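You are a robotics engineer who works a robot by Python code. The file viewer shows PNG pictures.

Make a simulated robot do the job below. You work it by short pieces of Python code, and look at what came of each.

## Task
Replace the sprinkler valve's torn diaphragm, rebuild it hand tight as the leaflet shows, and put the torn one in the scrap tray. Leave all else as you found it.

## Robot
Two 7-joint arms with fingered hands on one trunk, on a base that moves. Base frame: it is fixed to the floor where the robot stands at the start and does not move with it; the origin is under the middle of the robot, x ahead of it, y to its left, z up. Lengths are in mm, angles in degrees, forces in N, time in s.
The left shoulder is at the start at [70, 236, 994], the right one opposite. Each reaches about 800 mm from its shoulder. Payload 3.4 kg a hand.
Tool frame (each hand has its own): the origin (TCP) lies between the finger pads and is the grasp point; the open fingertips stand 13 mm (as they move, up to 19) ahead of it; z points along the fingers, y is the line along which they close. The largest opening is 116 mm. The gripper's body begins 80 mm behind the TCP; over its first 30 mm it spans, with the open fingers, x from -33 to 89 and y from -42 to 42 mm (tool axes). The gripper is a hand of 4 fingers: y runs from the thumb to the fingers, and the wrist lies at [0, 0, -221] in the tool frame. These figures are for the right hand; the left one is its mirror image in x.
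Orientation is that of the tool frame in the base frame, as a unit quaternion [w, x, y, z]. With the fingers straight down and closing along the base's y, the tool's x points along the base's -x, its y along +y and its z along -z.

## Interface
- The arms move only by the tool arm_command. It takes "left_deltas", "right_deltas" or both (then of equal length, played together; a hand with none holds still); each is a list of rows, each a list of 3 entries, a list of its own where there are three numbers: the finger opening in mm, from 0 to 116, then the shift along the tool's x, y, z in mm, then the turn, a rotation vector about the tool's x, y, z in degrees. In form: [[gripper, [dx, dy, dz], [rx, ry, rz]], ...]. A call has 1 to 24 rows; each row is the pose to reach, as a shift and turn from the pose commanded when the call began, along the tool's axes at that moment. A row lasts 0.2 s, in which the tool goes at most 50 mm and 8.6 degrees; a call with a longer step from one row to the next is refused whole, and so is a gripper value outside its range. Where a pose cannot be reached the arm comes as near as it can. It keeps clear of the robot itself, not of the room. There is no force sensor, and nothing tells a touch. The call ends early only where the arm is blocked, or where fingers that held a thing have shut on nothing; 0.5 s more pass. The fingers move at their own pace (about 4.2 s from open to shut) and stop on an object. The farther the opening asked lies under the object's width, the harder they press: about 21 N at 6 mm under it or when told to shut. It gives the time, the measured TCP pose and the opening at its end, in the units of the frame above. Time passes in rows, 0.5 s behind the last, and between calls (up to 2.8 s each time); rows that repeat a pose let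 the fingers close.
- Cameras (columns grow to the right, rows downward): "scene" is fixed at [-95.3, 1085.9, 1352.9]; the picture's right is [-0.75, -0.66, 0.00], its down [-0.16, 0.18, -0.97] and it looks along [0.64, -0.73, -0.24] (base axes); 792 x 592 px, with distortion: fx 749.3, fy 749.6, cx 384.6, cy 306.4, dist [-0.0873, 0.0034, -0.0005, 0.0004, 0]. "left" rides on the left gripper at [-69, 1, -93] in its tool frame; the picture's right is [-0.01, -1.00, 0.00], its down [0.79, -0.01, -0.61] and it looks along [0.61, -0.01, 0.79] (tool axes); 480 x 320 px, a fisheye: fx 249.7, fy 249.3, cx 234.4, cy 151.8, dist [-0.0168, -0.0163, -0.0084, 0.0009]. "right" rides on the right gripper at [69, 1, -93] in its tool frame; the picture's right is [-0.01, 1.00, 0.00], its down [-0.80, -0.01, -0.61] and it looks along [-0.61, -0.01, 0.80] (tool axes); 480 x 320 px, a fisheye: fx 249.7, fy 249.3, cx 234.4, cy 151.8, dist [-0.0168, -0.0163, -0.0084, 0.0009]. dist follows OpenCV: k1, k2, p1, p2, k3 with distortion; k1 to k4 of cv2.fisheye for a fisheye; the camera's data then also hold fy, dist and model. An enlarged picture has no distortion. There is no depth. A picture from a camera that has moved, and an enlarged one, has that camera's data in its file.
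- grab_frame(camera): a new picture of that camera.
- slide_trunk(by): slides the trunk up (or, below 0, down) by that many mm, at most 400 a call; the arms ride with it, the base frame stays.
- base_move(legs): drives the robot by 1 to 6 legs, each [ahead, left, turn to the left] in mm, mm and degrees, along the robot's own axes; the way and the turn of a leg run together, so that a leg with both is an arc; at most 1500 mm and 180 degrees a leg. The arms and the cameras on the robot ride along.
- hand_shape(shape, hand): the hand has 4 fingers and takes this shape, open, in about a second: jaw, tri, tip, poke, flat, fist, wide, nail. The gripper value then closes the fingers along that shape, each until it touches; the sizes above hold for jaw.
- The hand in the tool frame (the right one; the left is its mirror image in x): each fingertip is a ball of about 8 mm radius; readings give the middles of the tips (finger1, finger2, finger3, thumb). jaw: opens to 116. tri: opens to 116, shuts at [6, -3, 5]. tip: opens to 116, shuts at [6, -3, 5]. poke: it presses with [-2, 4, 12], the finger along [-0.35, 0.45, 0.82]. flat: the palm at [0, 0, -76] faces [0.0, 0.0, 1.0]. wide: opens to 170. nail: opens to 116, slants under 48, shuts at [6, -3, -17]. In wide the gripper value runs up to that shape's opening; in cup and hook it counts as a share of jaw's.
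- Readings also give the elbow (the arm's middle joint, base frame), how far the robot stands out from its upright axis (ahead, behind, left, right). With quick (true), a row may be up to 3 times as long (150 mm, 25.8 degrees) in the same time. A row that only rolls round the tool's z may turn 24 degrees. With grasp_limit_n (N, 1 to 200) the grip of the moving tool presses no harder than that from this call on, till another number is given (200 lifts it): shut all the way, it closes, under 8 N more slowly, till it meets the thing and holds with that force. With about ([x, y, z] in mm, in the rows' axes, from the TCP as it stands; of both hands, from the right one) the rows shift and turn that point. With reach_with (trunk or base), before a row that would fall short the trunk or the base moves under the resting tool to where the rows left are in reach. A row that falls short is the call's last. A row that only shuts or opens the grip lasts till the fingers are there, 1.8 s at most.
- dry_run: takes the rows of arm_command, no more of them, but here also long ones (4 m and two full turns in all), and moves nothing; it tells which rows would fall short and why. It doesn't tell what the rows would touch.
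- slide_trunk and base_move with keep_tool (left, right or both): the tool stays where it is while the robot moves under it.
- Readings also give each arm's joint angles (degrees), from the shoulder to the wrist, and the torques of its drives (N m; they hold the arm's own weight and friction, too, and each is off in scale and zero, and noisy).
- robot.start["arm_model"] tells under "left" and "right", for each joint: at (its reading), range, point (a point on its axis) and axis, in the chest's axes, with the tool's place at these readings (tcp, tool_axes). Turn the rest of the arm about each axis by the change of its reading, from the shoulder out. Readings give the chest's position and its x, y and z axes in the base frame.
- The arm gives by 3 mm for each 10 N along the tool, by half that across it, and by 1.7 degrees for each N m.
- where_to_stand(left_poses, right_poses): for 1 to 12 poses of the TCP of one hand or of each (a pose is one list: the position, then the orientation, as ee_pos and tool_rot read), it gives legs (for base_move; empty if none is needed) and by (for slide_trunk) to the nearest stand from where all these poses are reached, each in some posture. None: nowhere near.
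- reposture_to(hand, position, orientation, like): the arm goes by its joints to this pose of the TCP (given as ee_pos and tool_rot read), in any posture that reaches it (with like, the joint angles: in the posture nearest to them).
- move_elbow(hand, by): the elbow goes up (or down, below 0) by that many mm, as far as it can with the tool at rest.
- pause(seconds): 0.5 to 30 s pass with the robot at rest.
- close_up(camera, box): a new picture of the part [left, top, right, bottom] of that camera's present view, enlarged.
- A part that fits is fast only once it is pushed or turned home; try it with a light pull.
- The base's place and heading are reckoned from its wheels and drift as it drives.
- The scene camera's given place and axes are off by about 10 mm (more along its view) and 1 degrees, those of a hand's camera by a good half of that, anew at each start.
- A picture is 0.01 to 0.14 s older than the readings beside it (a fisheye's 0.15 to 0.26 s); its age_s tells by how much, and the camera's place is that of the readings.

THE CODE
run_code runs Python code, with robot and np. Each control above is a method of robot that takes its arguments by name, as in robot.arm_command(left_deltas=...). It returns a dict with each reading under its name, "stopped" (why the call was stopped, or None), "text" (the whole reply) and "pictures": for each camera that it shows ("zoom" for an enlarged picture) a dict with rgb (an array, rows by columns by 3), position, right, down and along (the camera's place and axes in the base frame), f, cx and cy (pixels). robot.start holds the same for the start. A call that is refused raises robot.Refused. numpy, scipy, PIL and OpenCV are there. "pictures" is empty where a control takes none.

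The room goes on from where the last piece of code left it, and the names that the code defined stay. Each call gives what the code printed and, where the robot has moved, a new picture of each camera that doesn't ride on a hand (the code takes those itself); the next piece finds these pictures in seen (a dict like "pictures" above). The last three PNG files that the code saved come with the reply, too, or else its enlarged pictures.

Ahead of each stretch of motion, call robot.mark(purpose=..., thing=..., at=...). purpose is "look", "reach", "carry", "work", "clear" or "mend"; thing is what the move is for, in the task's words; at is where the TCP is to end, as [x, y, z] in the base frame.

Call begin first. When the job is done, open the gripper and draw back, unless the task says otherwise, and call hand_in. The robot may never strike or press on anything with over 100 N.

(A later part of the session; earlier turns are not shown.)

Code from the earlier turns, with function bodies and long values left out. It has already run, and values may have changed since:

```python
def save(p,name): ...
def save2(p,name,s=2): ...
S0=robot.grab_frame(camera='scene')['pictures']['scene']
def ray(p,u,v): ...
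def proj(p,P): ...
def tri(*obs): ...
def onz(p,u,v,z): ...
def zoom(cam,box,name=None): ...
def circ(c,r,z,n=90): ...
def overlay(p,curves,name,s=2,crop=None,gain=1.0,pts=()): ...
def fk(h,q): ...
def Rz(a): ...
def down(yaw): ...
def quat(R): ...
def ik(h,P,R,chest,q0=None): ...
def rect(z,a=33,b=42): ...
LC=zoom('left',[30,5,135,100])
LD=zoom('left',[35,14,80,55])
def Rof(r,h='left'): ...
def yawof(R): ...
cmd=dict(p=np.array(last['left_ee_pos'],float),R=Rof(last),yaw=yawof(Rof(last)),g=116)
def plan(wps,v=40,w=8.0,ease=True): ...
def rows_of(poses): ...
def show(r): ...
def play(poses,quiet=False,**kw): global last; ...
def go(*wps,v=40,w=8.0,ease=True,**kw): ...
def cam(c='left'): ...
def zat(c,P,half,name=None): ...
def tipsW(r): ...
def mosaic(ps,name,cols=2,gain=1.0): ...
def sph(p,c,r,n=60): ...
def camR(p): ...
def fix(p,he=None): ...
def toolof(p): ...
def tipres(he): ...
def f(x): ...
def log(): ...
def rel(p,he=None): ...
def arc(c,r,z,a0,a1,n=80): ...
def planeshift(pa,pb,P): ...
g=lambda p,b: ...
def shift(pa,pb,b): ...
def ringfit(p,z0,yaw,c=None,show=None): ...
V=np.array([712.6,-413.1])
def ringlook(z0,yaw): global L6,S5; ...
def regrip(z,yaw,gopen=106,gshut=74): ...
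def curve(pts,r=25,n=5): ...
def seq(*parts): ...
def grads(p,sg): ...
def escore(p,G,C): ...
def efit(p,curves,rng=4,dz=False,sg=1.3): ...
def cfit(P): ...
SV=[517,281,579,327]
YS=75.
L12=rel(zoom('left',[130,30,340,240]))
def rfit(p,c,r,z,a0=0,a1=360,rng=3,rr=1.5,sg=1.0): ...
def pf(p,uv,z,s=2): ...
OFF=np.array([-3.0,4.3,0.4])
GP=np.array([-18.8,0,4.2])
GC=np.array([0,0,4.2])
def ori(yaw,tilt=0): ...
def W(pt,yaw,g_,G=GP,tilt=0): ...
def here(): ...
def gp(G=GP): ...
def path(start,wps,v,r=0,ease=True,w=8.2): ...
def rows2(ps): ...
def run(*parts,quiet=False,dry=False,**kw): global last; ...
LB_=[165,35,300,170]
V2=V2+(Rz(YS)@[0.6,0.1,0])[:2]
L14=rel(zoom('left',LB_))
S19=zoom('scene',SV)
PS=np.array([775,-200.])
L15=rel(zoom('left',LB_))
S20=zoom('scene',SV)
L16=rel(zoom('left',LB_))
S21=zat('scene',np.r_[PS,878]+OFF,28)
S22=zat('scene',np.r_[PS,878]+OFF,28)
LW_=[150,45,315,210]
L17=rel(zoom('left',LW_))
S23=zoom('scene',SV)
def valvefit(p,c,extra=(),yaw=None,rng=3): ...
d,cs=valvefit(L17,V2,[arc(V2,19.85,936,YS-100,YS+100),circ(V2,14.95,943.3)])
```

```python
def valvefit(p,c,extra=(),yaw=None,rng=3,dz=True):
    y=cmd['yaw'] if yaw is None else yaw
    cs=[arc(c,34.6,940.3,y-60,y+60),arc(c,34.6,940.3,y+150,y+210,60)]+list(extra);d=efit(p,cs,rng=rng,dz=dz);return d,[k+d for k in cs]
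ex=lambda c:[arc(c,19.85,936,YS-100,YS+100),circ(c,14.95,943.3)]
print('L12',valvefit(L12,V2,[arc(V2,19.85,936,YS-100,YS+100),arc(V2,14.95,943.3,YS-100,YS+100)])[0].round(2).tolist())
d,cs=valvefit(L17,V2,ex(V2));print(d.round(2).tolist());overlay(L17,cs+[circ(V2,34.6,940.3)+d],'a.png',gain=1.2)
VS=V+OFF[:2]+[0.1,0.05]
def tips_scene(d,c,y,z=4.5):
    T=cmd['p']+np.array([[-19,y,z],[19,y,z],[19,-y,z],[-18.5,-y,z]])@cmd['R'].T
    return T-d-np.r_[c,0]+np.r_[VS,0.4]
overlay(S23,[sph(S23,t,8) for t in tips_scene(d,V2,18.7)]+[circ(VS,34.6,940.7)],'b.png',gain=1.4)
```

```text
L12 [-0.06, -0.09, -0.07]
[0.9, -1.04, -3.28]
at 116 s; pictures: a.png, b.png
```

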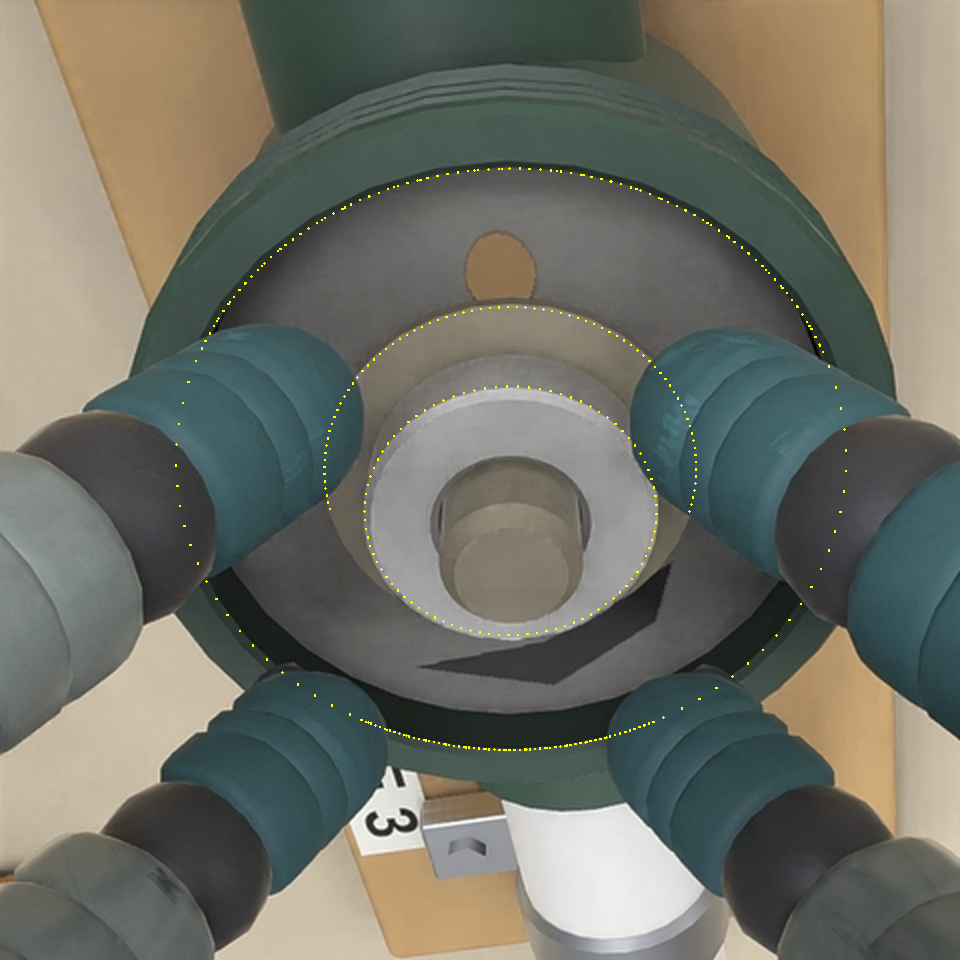

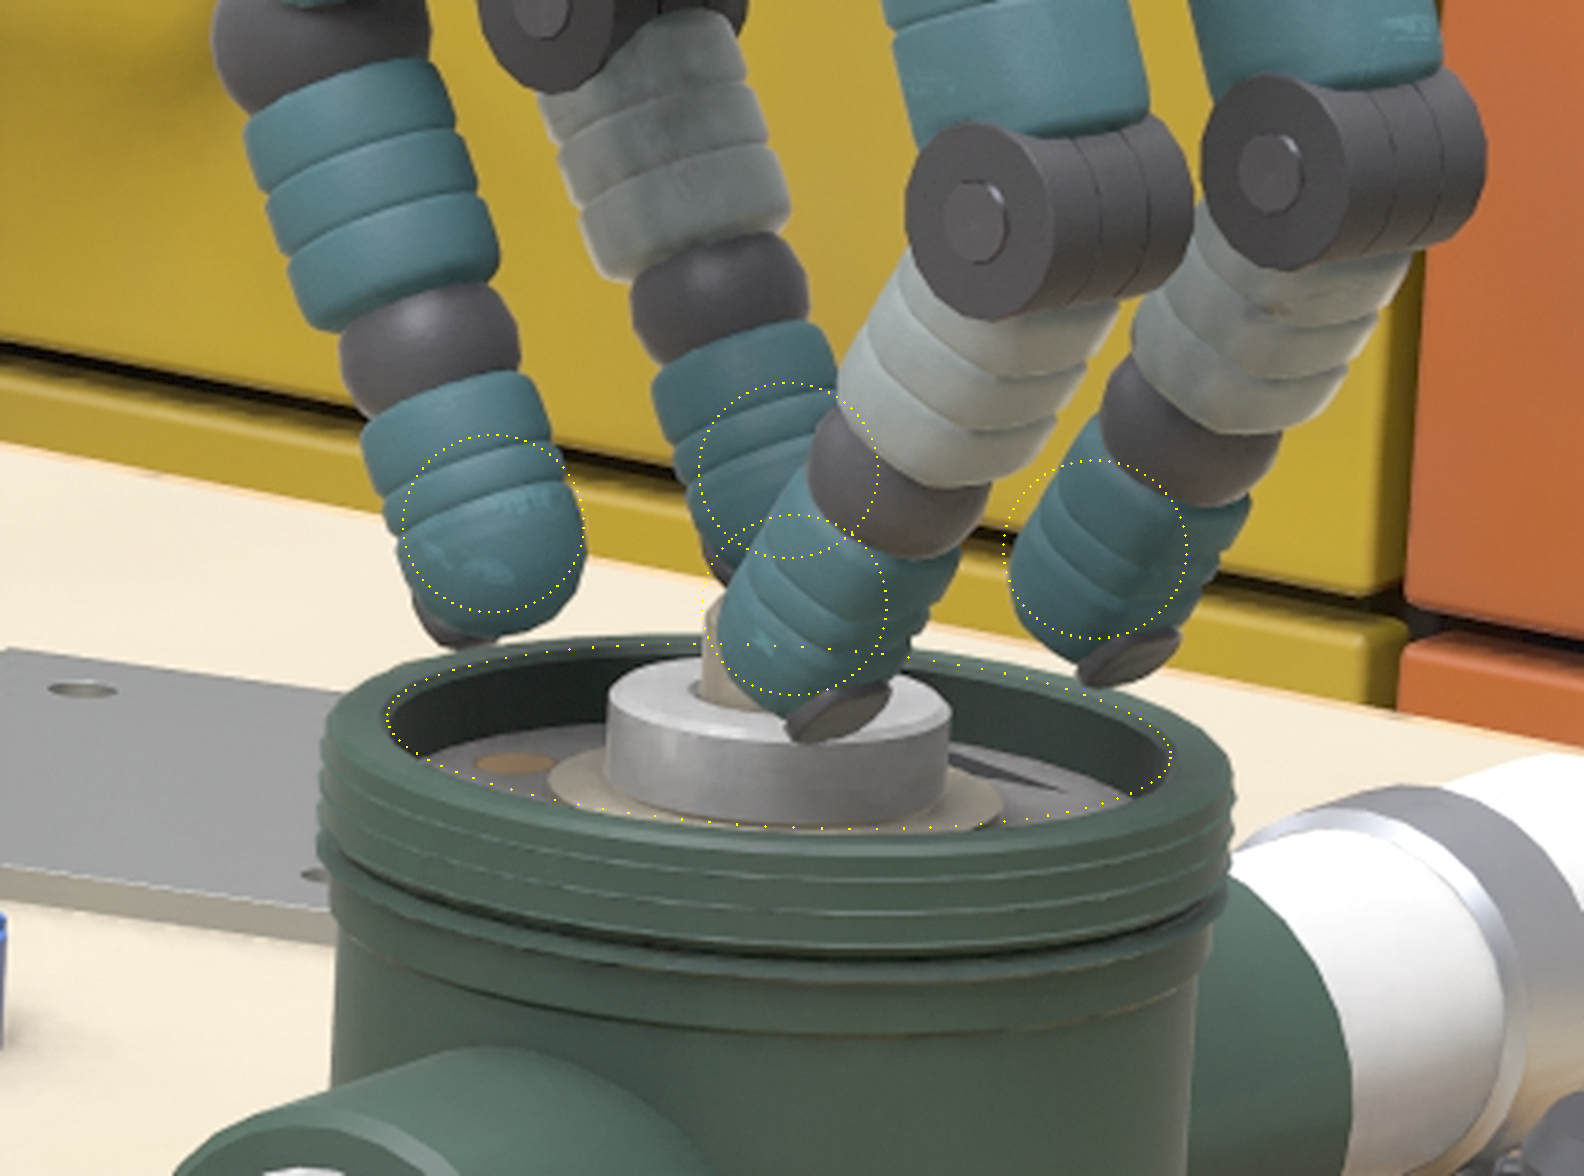

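```python
def tiparc(p,t,side,r=7.85):
    d=t-p['position'];d/=np.linalg.norm(d);a=np.cross(d,[0,0,1.]);a/=np.linalg.norm(a);b=np.cross(d,a)
    u=np.radians(np.linspace(-15,70,30))[:,None];return t+r*(side*np.cos(u)*a+np.sin(u)*b)
def scene_fit(S,c,y,which=(0,1,3),z=4.5):
    """apparent shift of the fingertips in the scene picture (mm right, mm down), against the commanded pose"""
    T=tips_scene(np.zeros(3),c,y,z);d=T[0]-S['position'];d/=np.linalg.norm(d);a=np.cross(d,[0,0,1.]);a/=np.linalg.norm(a);b=np.cross(d,a)
    sg=np.sign(cmd['R'][:,1]@a);cs=[tiparc(S,T[i],-sg if i<2 else sg) for i in which];G=grads(S,1.5);gs=np.arange(-4,4.01,.2)
    x=max(((u,v) for u in gs for v in gs),key=lambda x:sum(escore(S,G,k+x[0]*a+x[1]*b) for k in cs));return x,a,b,[k+x[0]*a+x[1]*b for k in cs]
def joint(L,S,c,y,extra,which=(0,1,3),z=4.5):
    x,a,b,sc=scene_fit(S,c,y,which,z);dz=0
    for i in range(2):
        cs=[k+[0,0,dz] for k in [arc(c,34.6,940.3,cmd['yaw']-60,cmd['yaw']+60),arc(c,34.6,940.3,cmd['yaw']+150,cmd['yaw']+210,60)]+list(extra)]
        d=efit(L,cs,rng=3);d[2]=dz;dz=(-x[1]-d[:2]@b[:2])/b[2]
    print('hand cam d',d.round(2).tolist(),'dz',round(dz,2),'scene right: seen %.2f, expected %.2f'%(x[0],-d@a))
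    overlay(L,[k+[d[0],d[1],0] for k in cs],'a.png',gain=1.2);overlay(S,sc,'b.png',gain=1.3,s=1)
    return np.r_[d[:2],dz]
d=joint(L17,S23,V2,18.7,ex(V2))
assert abs(d[0]-1.2)<.7 and abs(d[1])<1 and abs(d[2]+1.1)<1
V3=V2+d[:2];DZ=d[2]
run(([W([*V3,953+DZ],YS,22,GC),W([*V3,944.4+DZ],YS,22,GC)],3.5))
L18=rel(zoom('left',LW_));S24=zoom('scene',SV);d=joint(L18,S24,V3,18.7,ex(V3))
```

```text
hand cam d [1.29, 0.35, -0.45] dz -0.48 scene right: seen 0.60, expected 1.30
t 117.3 stopped None pos [712.5, -410.7, 948.6] cmd [ 713.6 -411.4  948.1] yaw 74.9 (cmd 75.0) tilt [0.16, -0.02] w 20.5
 tips [[-19.1, 18.9, 5.0], [19.9, 18.5, 5.0], [18.6, -19.0, 4.7], [-17.2, -18.5, 4.5]] 
 q [105.2, -5.0, -110.2, 69.4, -67.8, 76.0, 53.6] tq [14.1, 1.93, 6.95, -2.13, -0.14, 0.06, -0.01]
hand cam d [-0.86, 0.11, -0.86] dz -0.91 scene right: seen -1.20, expected -0.71
at 117 s; pictures: scene, a.png, b.png
```

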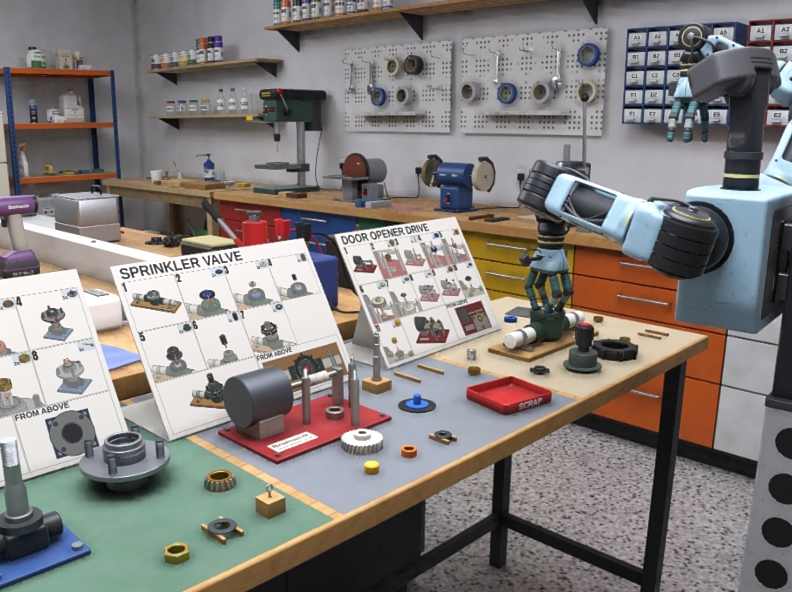

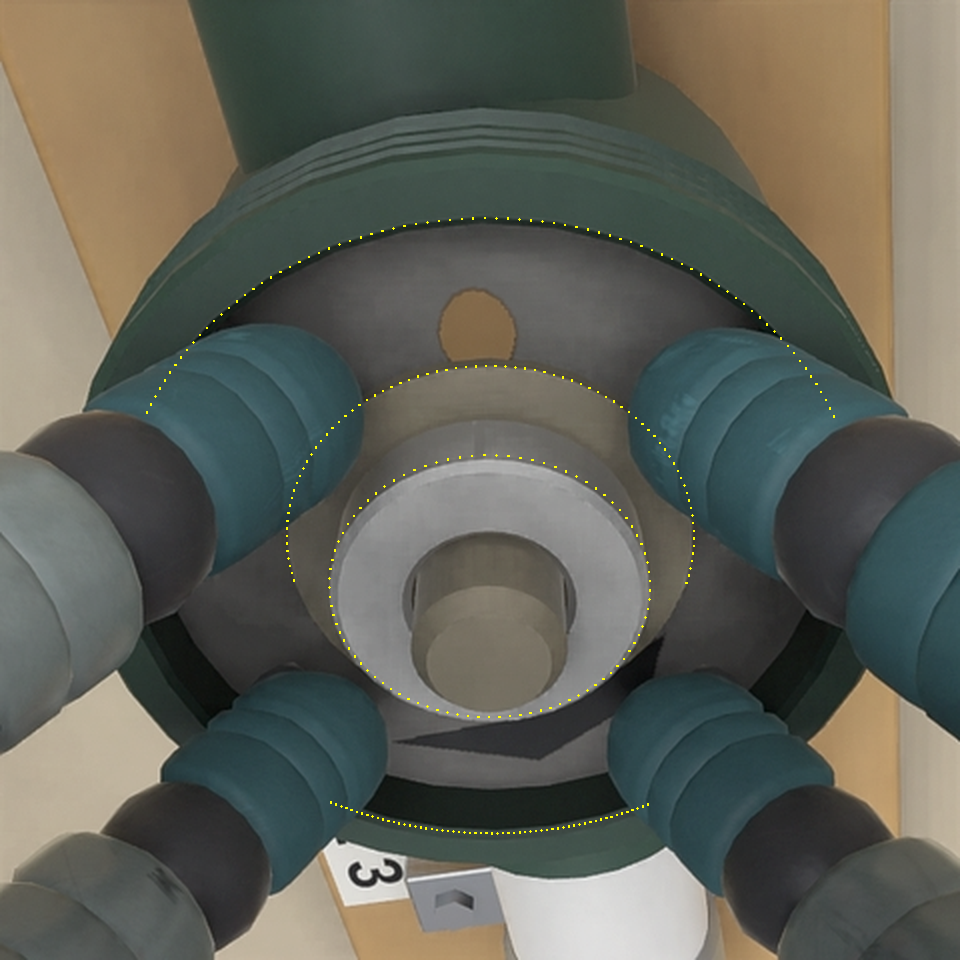

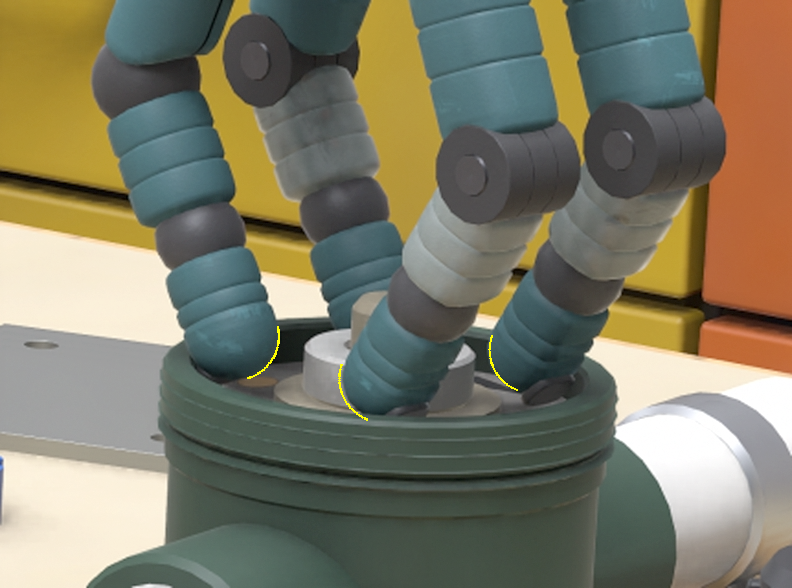

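```python
V3=V3+[-0.8,0];ZW=943.1
run(([W([*V3,ZW],YS,22,GC)],2),([W([*V3,ZW],YS,0,GC)],2),grasp_limit_n=9)
L19=rel(zoom('left',LW_));S25=zoom('scene',SV)
PW=np.array([690,-205.])
robot.mark(purpose='carry',thing='valve washer',at=[*PW,875])
run(([W([*V3,ZW+24],YS,0,GC)],4))
L20=rel(zoom('left',LW_));S26=zoom('scene',SV);mosaic([L19,L20],'a.png');mosaic([S25,S26],'b.png',gain=1.3)
```

```text
t 118.9 stopped None pos [711.2, -410.0, 948.7] cmd [ 712.8 -411.4  947.3] yaw 74.7 (cmd 75.0) tilt [0.09, 0.07] w 6.4
 tips [[-19.4, 13.2, 5.7], [19.1, 13.7, 5.5], [18.9, -11.9, 5.3], [-18.9, -11.4, 4.9]] 
 q [105.2, -4.9, -110.3, 69.7, -67.9, 75.9, 53.7] tq [14.62, 1.48, 7.08, -2.13, 0.04, 0.0, -0.02]
t 120.9 stopped None pos [711.0, -408.9, 973.1] cmd [ 712.8 -411.4  971.3] yaw 74.9 (cmd 75.0) tilt [0.16, -0.02] w 6.8
 tips [[-19.4, 13.2, 5.7], [19.1, 13.7, 5.5], [18.9, -11.9, 5.3], [-18.9, -11.4, 4.9]] 
 q [107.4, -4.3, -108.5, 69.9, -66.7, 78.2, 53.5] tq [15.31, 3.01, 7.51, -2.05, 0.04, 0.06, 0.01]
at 121 s; pictures: scene, a.png, b.png
```

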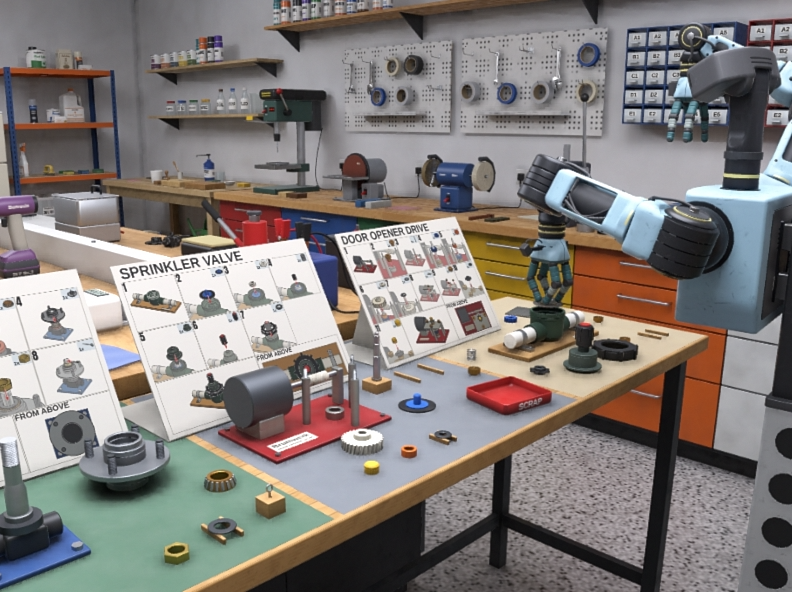

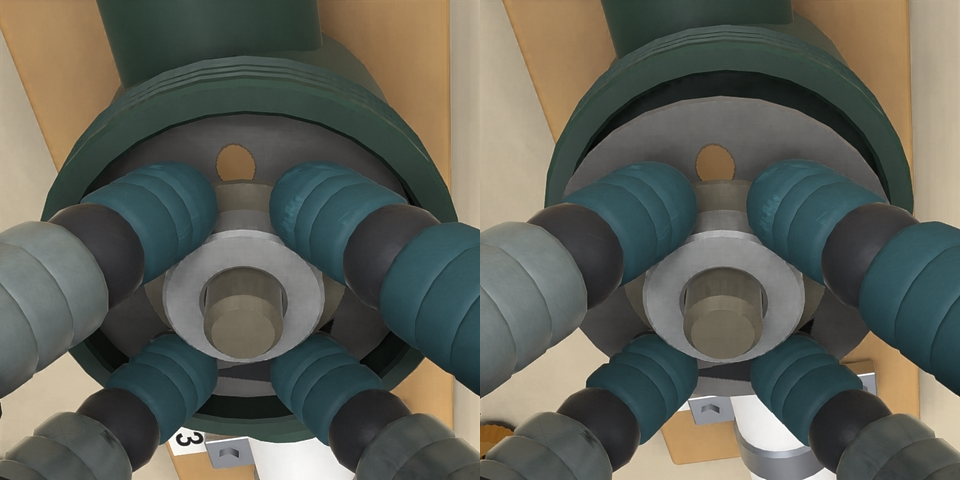

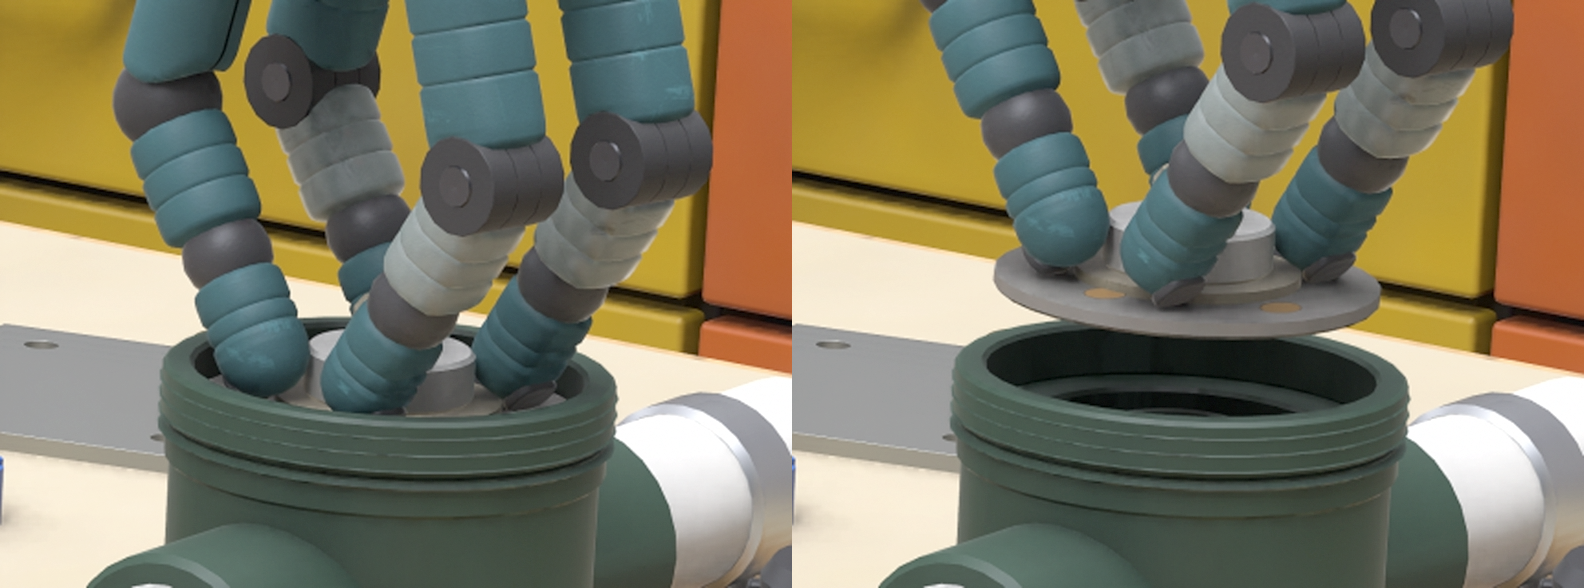

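```python
LCf=fix(LC);LCf['position']=LCf['position']+[1.1,-.7,.5];LDf=fix(LD);LDf['position']=LDf['position']+[1.1,-.7,.5]
mosaic([LC,LD],'a.png');ST=zoom('scene',[455,355,565,437],'b.png');SD=zoom('scene',[388,380,448,425],'c.png')
```

```text
at 121 s; pictures: a.png, b.png, c.png
```

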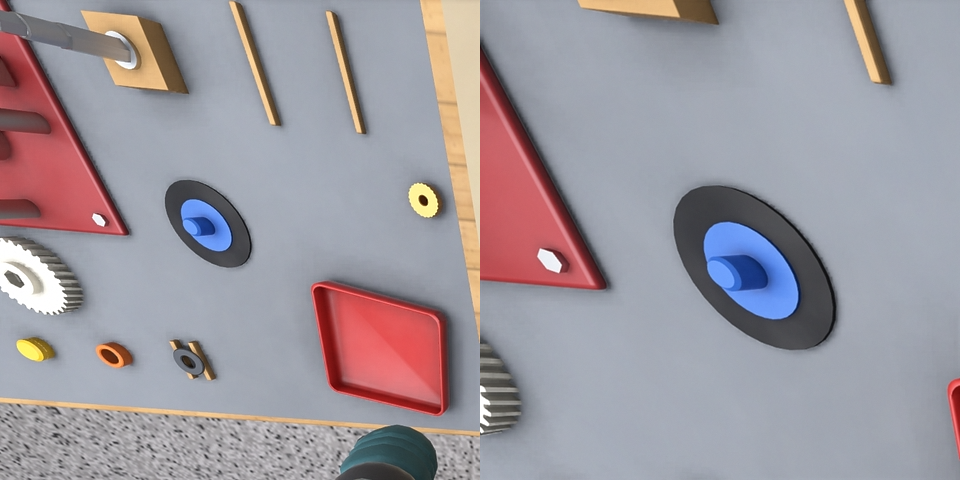

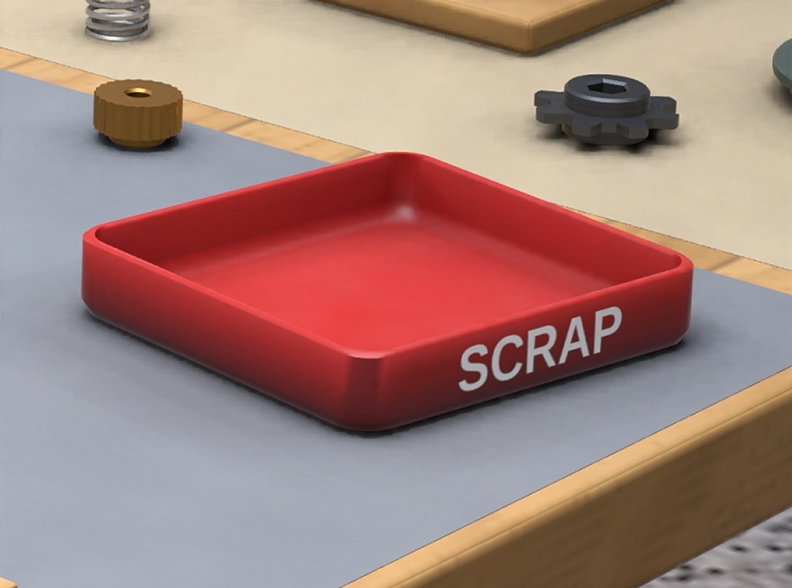

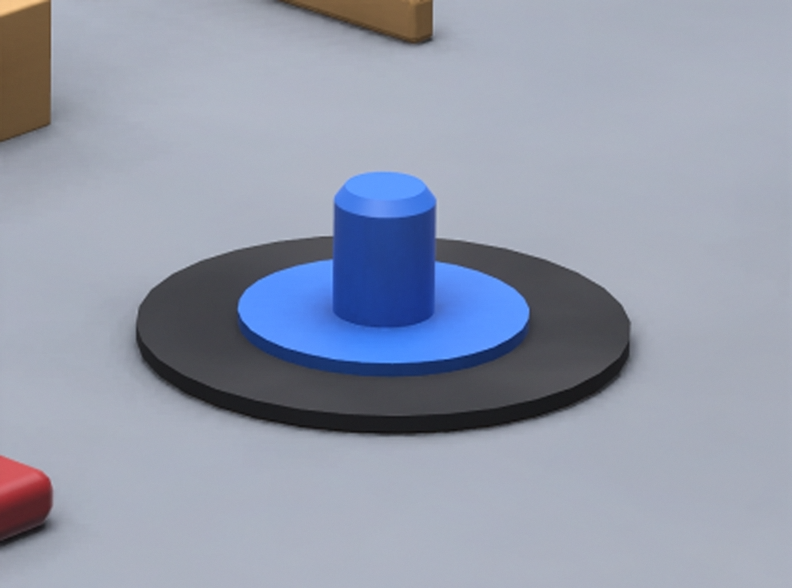

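```python
cL=np.array([onz(LCf,u,v,877) for u,v in [(313,283),(444,315),(446,414),(329,387)]]);print(cL,cL.mean(0))
cS=np.array([onz(ST,u,v,877) for u,v in [(83,236),(402,152),(693,261),(366,357)]]);print(cS,cS.mean(0))
print('dia',onz(LDf,242,272,882),onz(LDf,274,267,864),onz(SD,385,185,882),onz(SD,383.5,323,864),tri((LDf,242,272),(SD,385,185)))
DS=onz(SD,383.5,323,864.0)[:2]
overlay(SD,[circ(DS,34,864),circ(DS,34,861.5),circ(DS,20,866),circ(DS,7,866),circ(DS,7,880),circ(DS,5.3,882.5)],'a.png')
print('wall',onz(ST,366,432,861.5),onz(ST,366,357,877))
PT=np.array([577,-36.])
run(([W([*V3,985],YS,0,GC),W([*PT,975],YS,0,GC),W([*PT,882],YS,0,GC)],24,45),dry=True)
```

```text
[[ 648.6    5.3  877. ]
 [ 621.3 -113.2  877. ]
 [ 517.5  -84.5  877. ]
 [ 547.1   35.3  877. ]] [583.6 -39.3 877. ]
[[ 649.7   -2.8  877. ]
 [ 622.3 -115.2  877. ]
 [ 520.2  -90.5  877. ]
 [ 547.5   22.9  877. ]] [584.9 -46.4 877. ]
dia [694.1  91.  882. ] [695.1  89.8 864. ] [690.7  92.  882. ] [687.1  96.6 864. ] (array([693.2,  90.6, 881.5]), [1.2, 1.2])
wall [541.5  31.3 861.5] [547.5  22.9 877. ]
22 every row is in reach
left fingertips at the last pose, as now bent (base frame): [[569.0, -12.0, 880.0], [558.0, -49.0, 880.0], [583.0, -56.0, 880.0], [592.0, -19.0, 880.0]]
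at 121 s; pictures: scene, a.png
```

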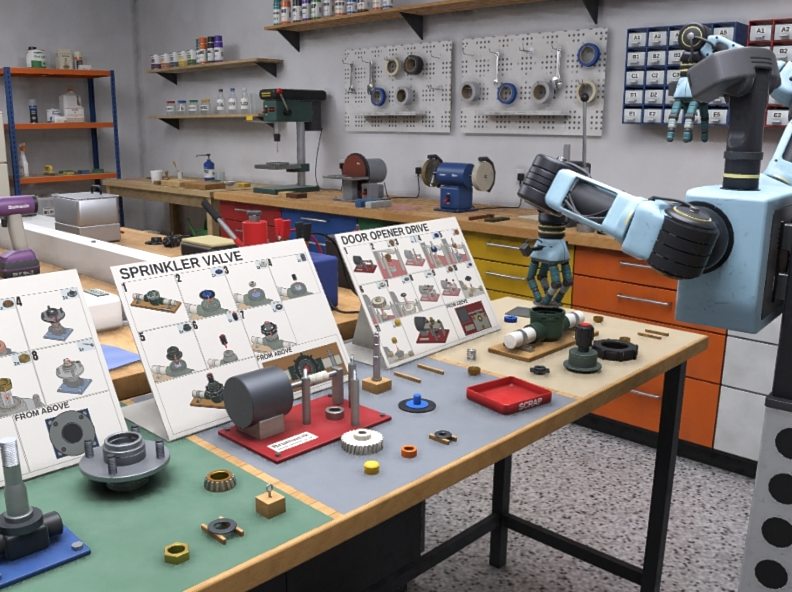

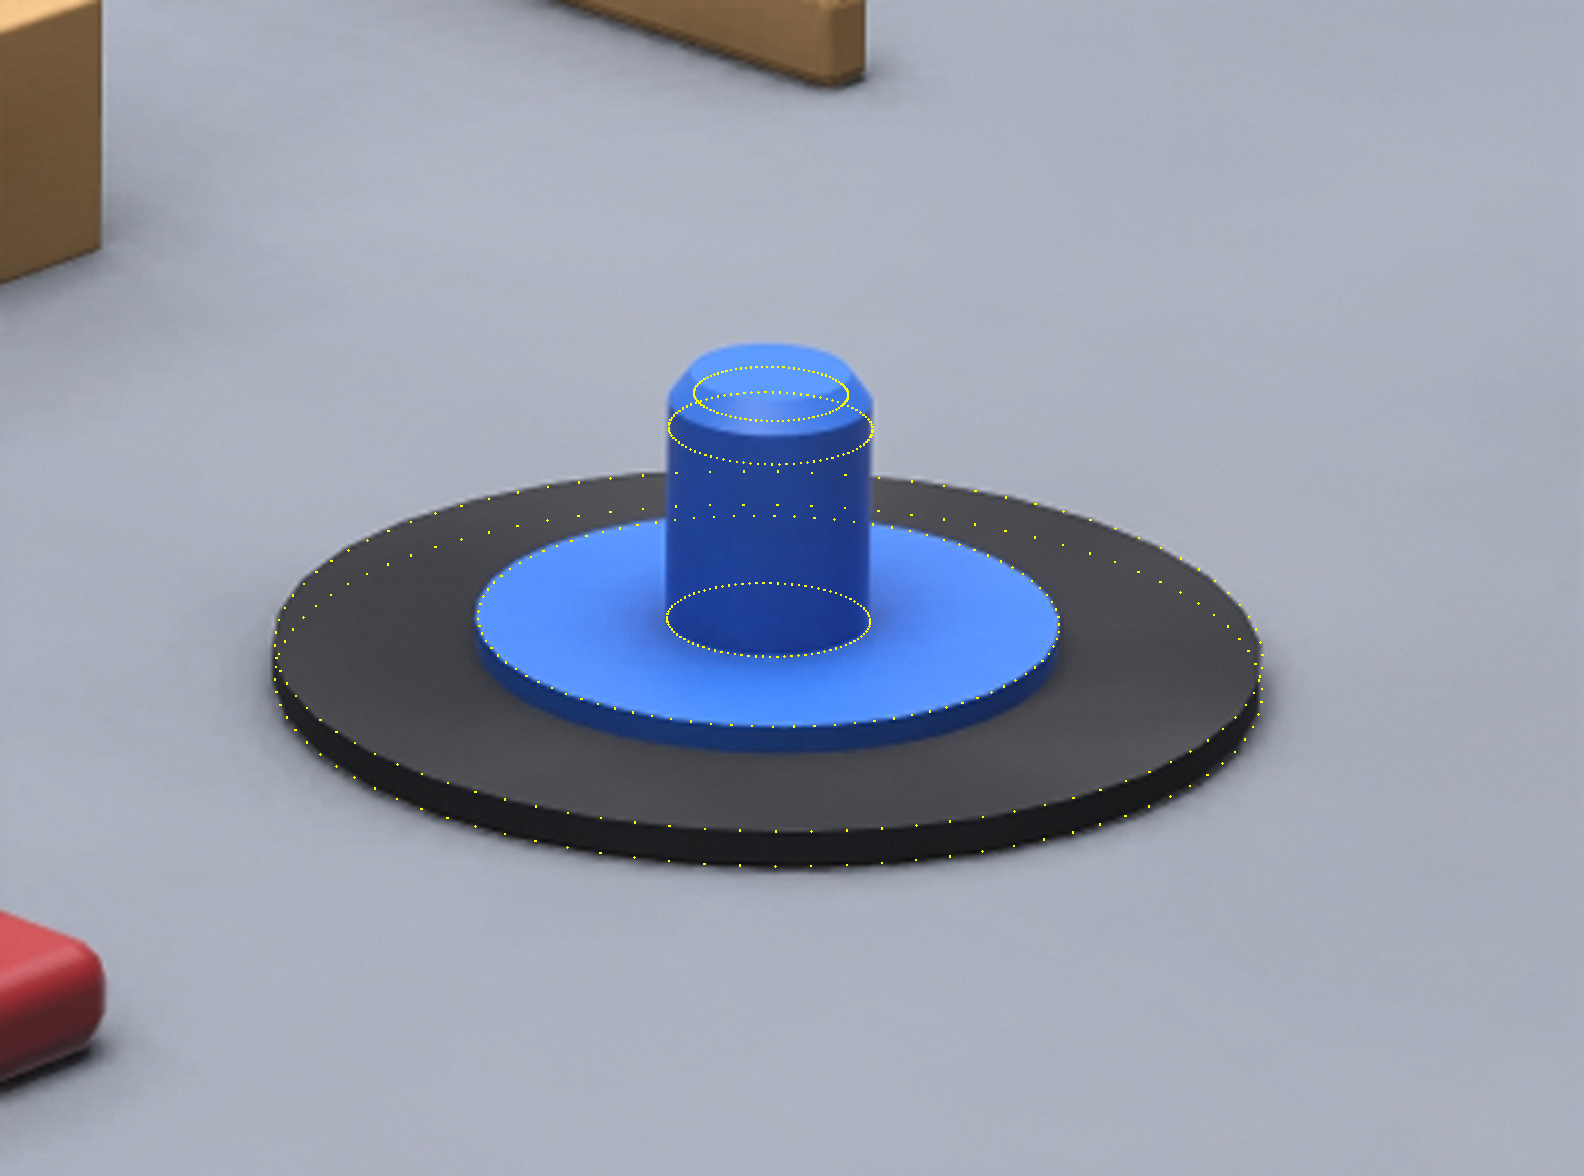

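```python
PT=np.array([582,-39.])
robot.mark(purpose='carry',thing='torn diaphragm',at=[*PT,880])
run(([W([*V3,985],YS,0,GC),W([*PT,950],YS,0,GC),W([*PT,880],YS,0,GC)],24,40))
L21=rel(zoom('left',LW_));S27=zoom('scene',[455,355,565,437],'b.png');mosaic([L20,L21],'a.png');SE=zoom('scene',SV,'c.png')
```

```text
t 126.4 stopped None pos [580.3, -36.7, 882.7] cmd [582.  -39.  884.2] yaw 74.9 (cmd 75.0) tilt [0.16, -0.02] w 6.8
 tips [[-19.4, 13.2, 5.7], [19.1, 13.7, 5.5], [18.9, -11.9, 5.3], [-18.9, -11.4, 4.9]] 
 q [106.7, 82.8, -122.3, 134.0, -99.7, 77.3, 36.4] tq [7.15, -3.78, 7.68, 0.01, 0.07, 0.11, 0.04]
at 126 s; pictures: scene, b.png, a.png, c.png
```

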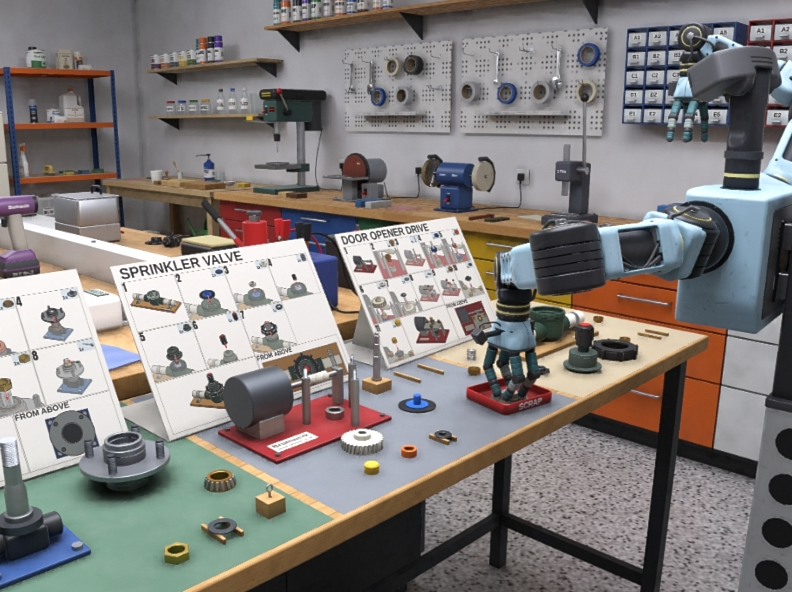

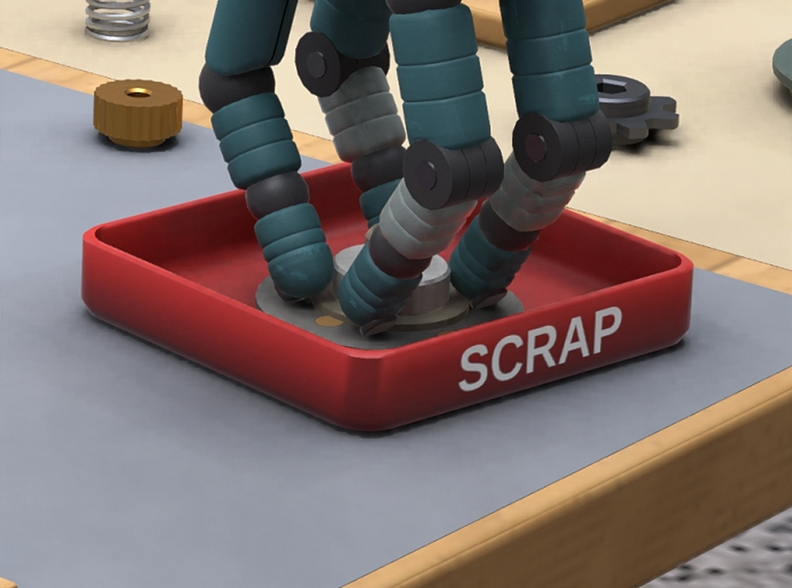

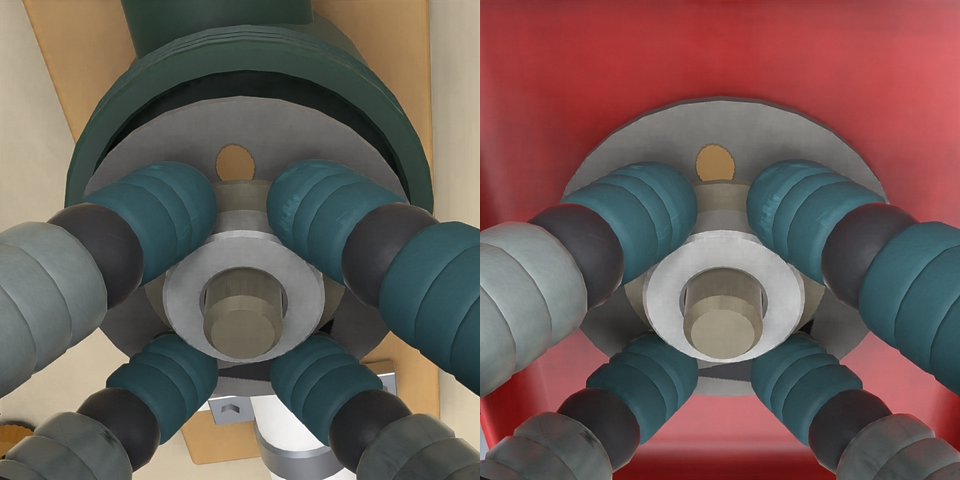

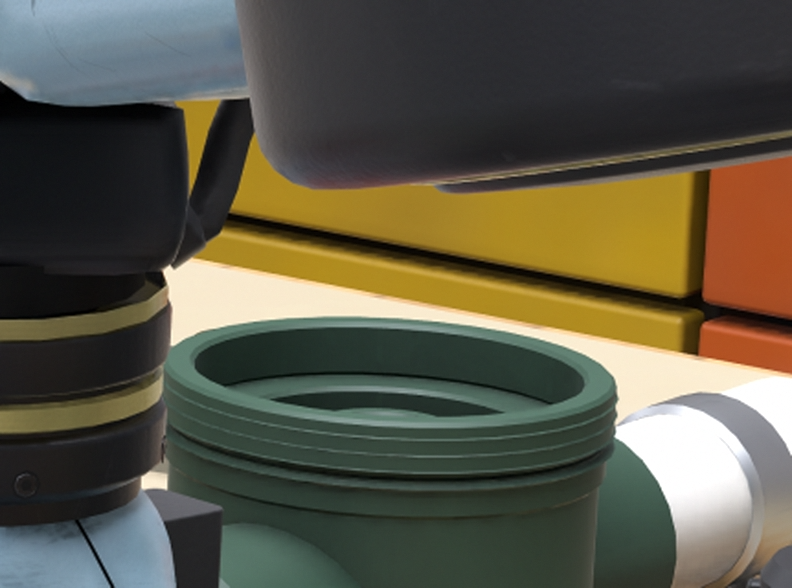

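```python
print('posts',onz(S0,355,424,868),onz(S0,307,423,868),onz(LCf,35,208,868),onz(LCf,45,122,868),'shaft',onz(LCf,125,50,885))
run(([W([*PT,876.3],YS,0,GC)],2,0,False),quiet=True);S28=zoom('scene',[455,355,565,437])
robot.mark(purpose='clear',thing='torn diaphragm',at=[*PT,920])
run(([W([*PT,876.3],YS,24,GC)],2));S29=zoom('scene',[455,355,565,437]);LTR=rel(zoom('left',LW_))
print(shift(S27,S28,[310,312,345,332]),shift(S27,S29,[310,312,345,332]),shift(S27,S28,[400,20,490,130]))
PD=np.array([693.5,90.5]);TL=12.
robot.mark(purpose='reach',thing='new diaphragm',at=[*PD,882])
run(([W([*PT,925],YS,24,GC),W([*PD,922],YS,26,GP,TL),W([*PD,893],YS,26,GP,TL)],18,18))
L22=rel(zoom('left',[150,15,315,180]));S30=zoom('scene',[388,380,448,425],'b.png');overlay(L22,[circ(PD,34,864),circ(PD,20,866),circ(PD,5.3,884)],'a.png');mosaic([S28,S29],'c.png',gain=1.3)
```

```text
posts [703.8 241.1 868. ] [767.  290.9 868. ] [705.8 237.8 868. ] [764.8 180.4 868. ] shaft [804.7  68.7 885. ]
t 128.6 stopped None pos [581.4, -38.0, 879.6] cmd [582.  -39.  880.5] yaw 74.7 (cmd 75.0) tilt [0.16, -0.02] w 26.5
 tips [[-18.0, 18.9, 3.2], [19.1, 19.2, 3.0], [19.2, -19.1, 4.1], [-18.7, -19.8, 3.9]] 
 q [106.2, 82.2, -122.4, 133.8, -100.1, 76.7, 36.7] tq [6.22, -3.56, 6.67, -0.36, -0.09, -0.09, 0.01]
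(1.0, 3.0, 0.98) (0.75, 2.5, 0.71) (0.75, 2.75, 0.99)
t: 129.4
left_ee_pos: [582.3, -37.2, 886.3]
left_tool_rot: [0.001, -0.608, 0.794, -0.001]
left_gripper_width: 23.3
left_shape: tri
left_fingertips: [[-18.7, 21.3, 4.7], [19.6, 20.7, 4.9], [18.3, -21.0, 5.1], [-18.8, -20.5, 5.1]]
left_joint angles: [106.8, 82.8, -121.7, 134.1, -99.2, 77.7, 36.3]
left_joint torques: [6.59, -3.62, 7.56, -0.31, 0.02, -0.01, 0.02]
left_elbow: [374.3, 177.7, 1176.0]
right_ee_pos: [528.6, -707.5, 1328.9]
right_tool_rot: [0.001, -0.002, 1.0, 0.0]
right_gripper_width: 115.7
right_shape: jaw
right_fingertips: [[18.5, 65.9, 5.7], [-19.0, 65.5, 4.6], [-18.4, -66.9, 4.9], [18.9, -65.2, 5.2]]
right_joint angles: [20.6, 146.6, 5.7, 87.9, -32.0, 115.3, 93.9]
right_joint torques: [2.42, 5.06, 2.63, -3.95, 0.06, 0.08, -0.09]
right_elbow: [260.9, -709.9, 1398.9]
left joints allow a turn about the tool's z of: [210.0, -130.0]
trunk travel left (down, up): [-681.0, 259.0]
robot x, y, heading: [244.4, -330.2, 0.1]
stands out: [401.0, 263.0, 572.0, 457.0]
chest position: [247.0, -327.8, 1174.1]
chest axes: [[1.0, 0.0031, -0.0012], [-0.0031, 1.0, -0.0001], [0.0012, 0.0001, 1.0]]
stopped in row 1 (left hand): the held thing left the tool; the commanded pose is now the measured one
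Traceback (most recent call last):
  File "code48", line 8, in <module>
    run(([W([*PT,925],YS,24,GC),W([*PD,922],YS,26,GP,TL),W([*PD,893],YS,26,GP,TL)],18,18))
    ~~~^^^^^^^^^^^^^^^^^^^^^^^^^^^^^^^^^^^^^^^^^^^^^^^^^^^^^^^^^^^^^^^^^^^^^^^^^^^^^^^^^^^
  File "code38", line 39, in run
    if r['stopped']:print(r['text']);raise RuntimeError('stopped')
                                     ^^^^^^^^^^^^^^^^^^^^^^^^^^^^^
RuntimeError: stopped
at 129 s; pictures: scene, 220_zoom.png, 222_zoom.png, 223_zoom.png
```

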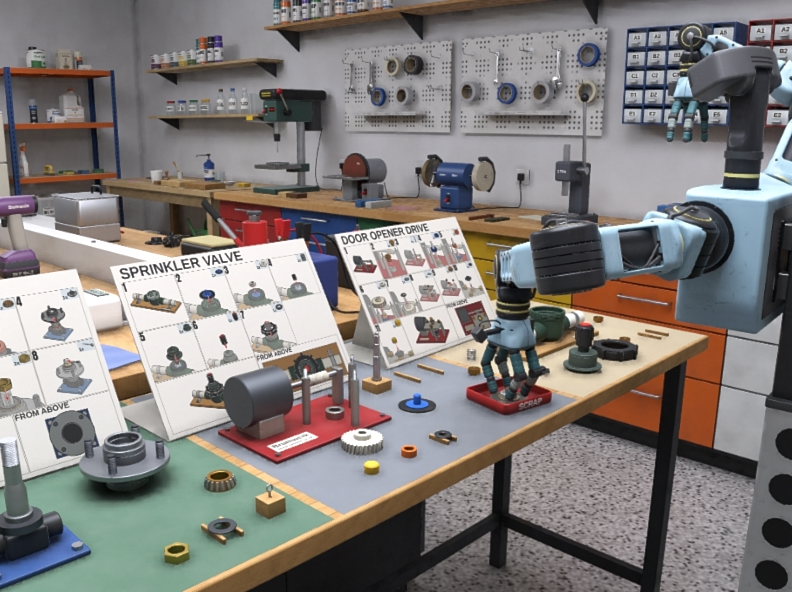

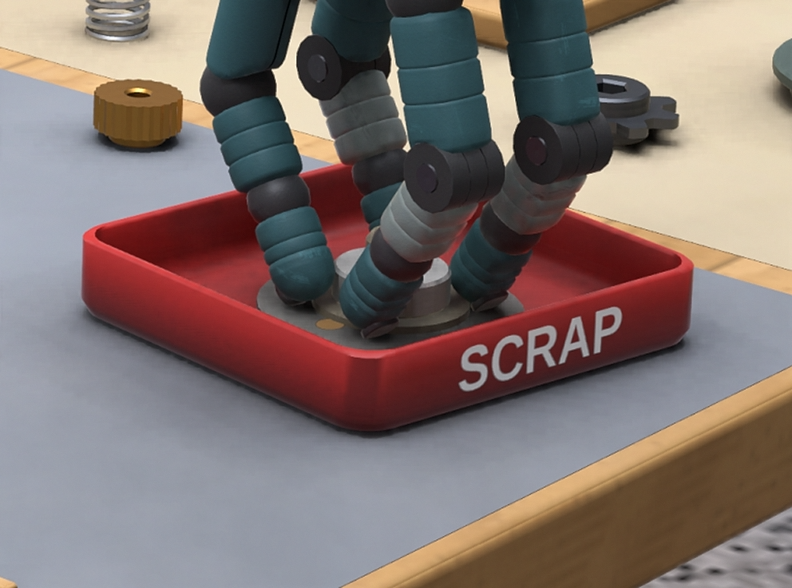

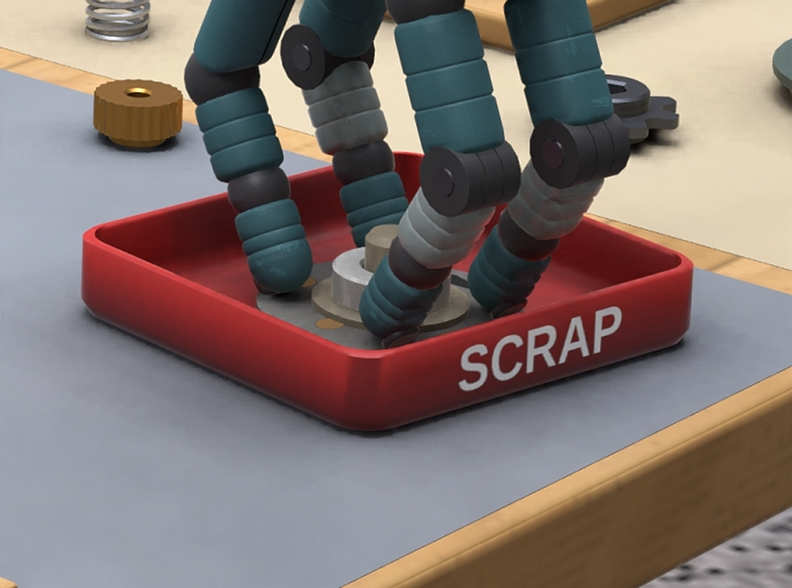

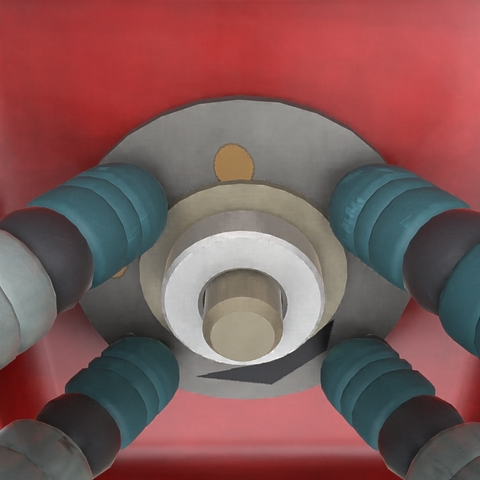

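```python
cmd.update(p=np.array([583.2,-39.4,885.7]),yaw=75.,tilt=0.,R=ori(75,0),g=24)
robot.mark(purpose='reach',thing='new diaphragm',at=[*PD,882])
run(([W([583.2,-39.4,925],YS,24,GC),W([*PD,922],YS,27,GP,TL),W([*PD,897],YS,27,GP,TL)],18,18))
L22=rel(zoom('left',[150,35,315,200]));S30=zoom('scene',[388,375,448,420],'b.png');overlay(L22,[circ(PD,34,864),circ(PD,20,866),circ(PD,5.3,884)],'a.png');zoom('scene',[455,355,565,437],'c.png')
```

```text
t 132.7 stopped None pos [688.3, 75.5, 905.0] cmd [689.   73.6 905. ] yaw 74.5 (cmd 75.0) tilt [-2.93, -11.4] w 24.8
 tips [[-18.7, 21.3, 4.7], [19.2, 22.2, 5.0], [18.4, -22.3, 5.1], [-19.1, -20.8, 4.8]] 
 q [107.2, 76.1, -119.1, 92.7, -74.3, 77.6, -3.2] tq [10.39, -3.33, 8.2, -0.87, 0.12, -0.11, 0.02]
at 133 s; pictures: scene, b.png, a.png, c.png
```

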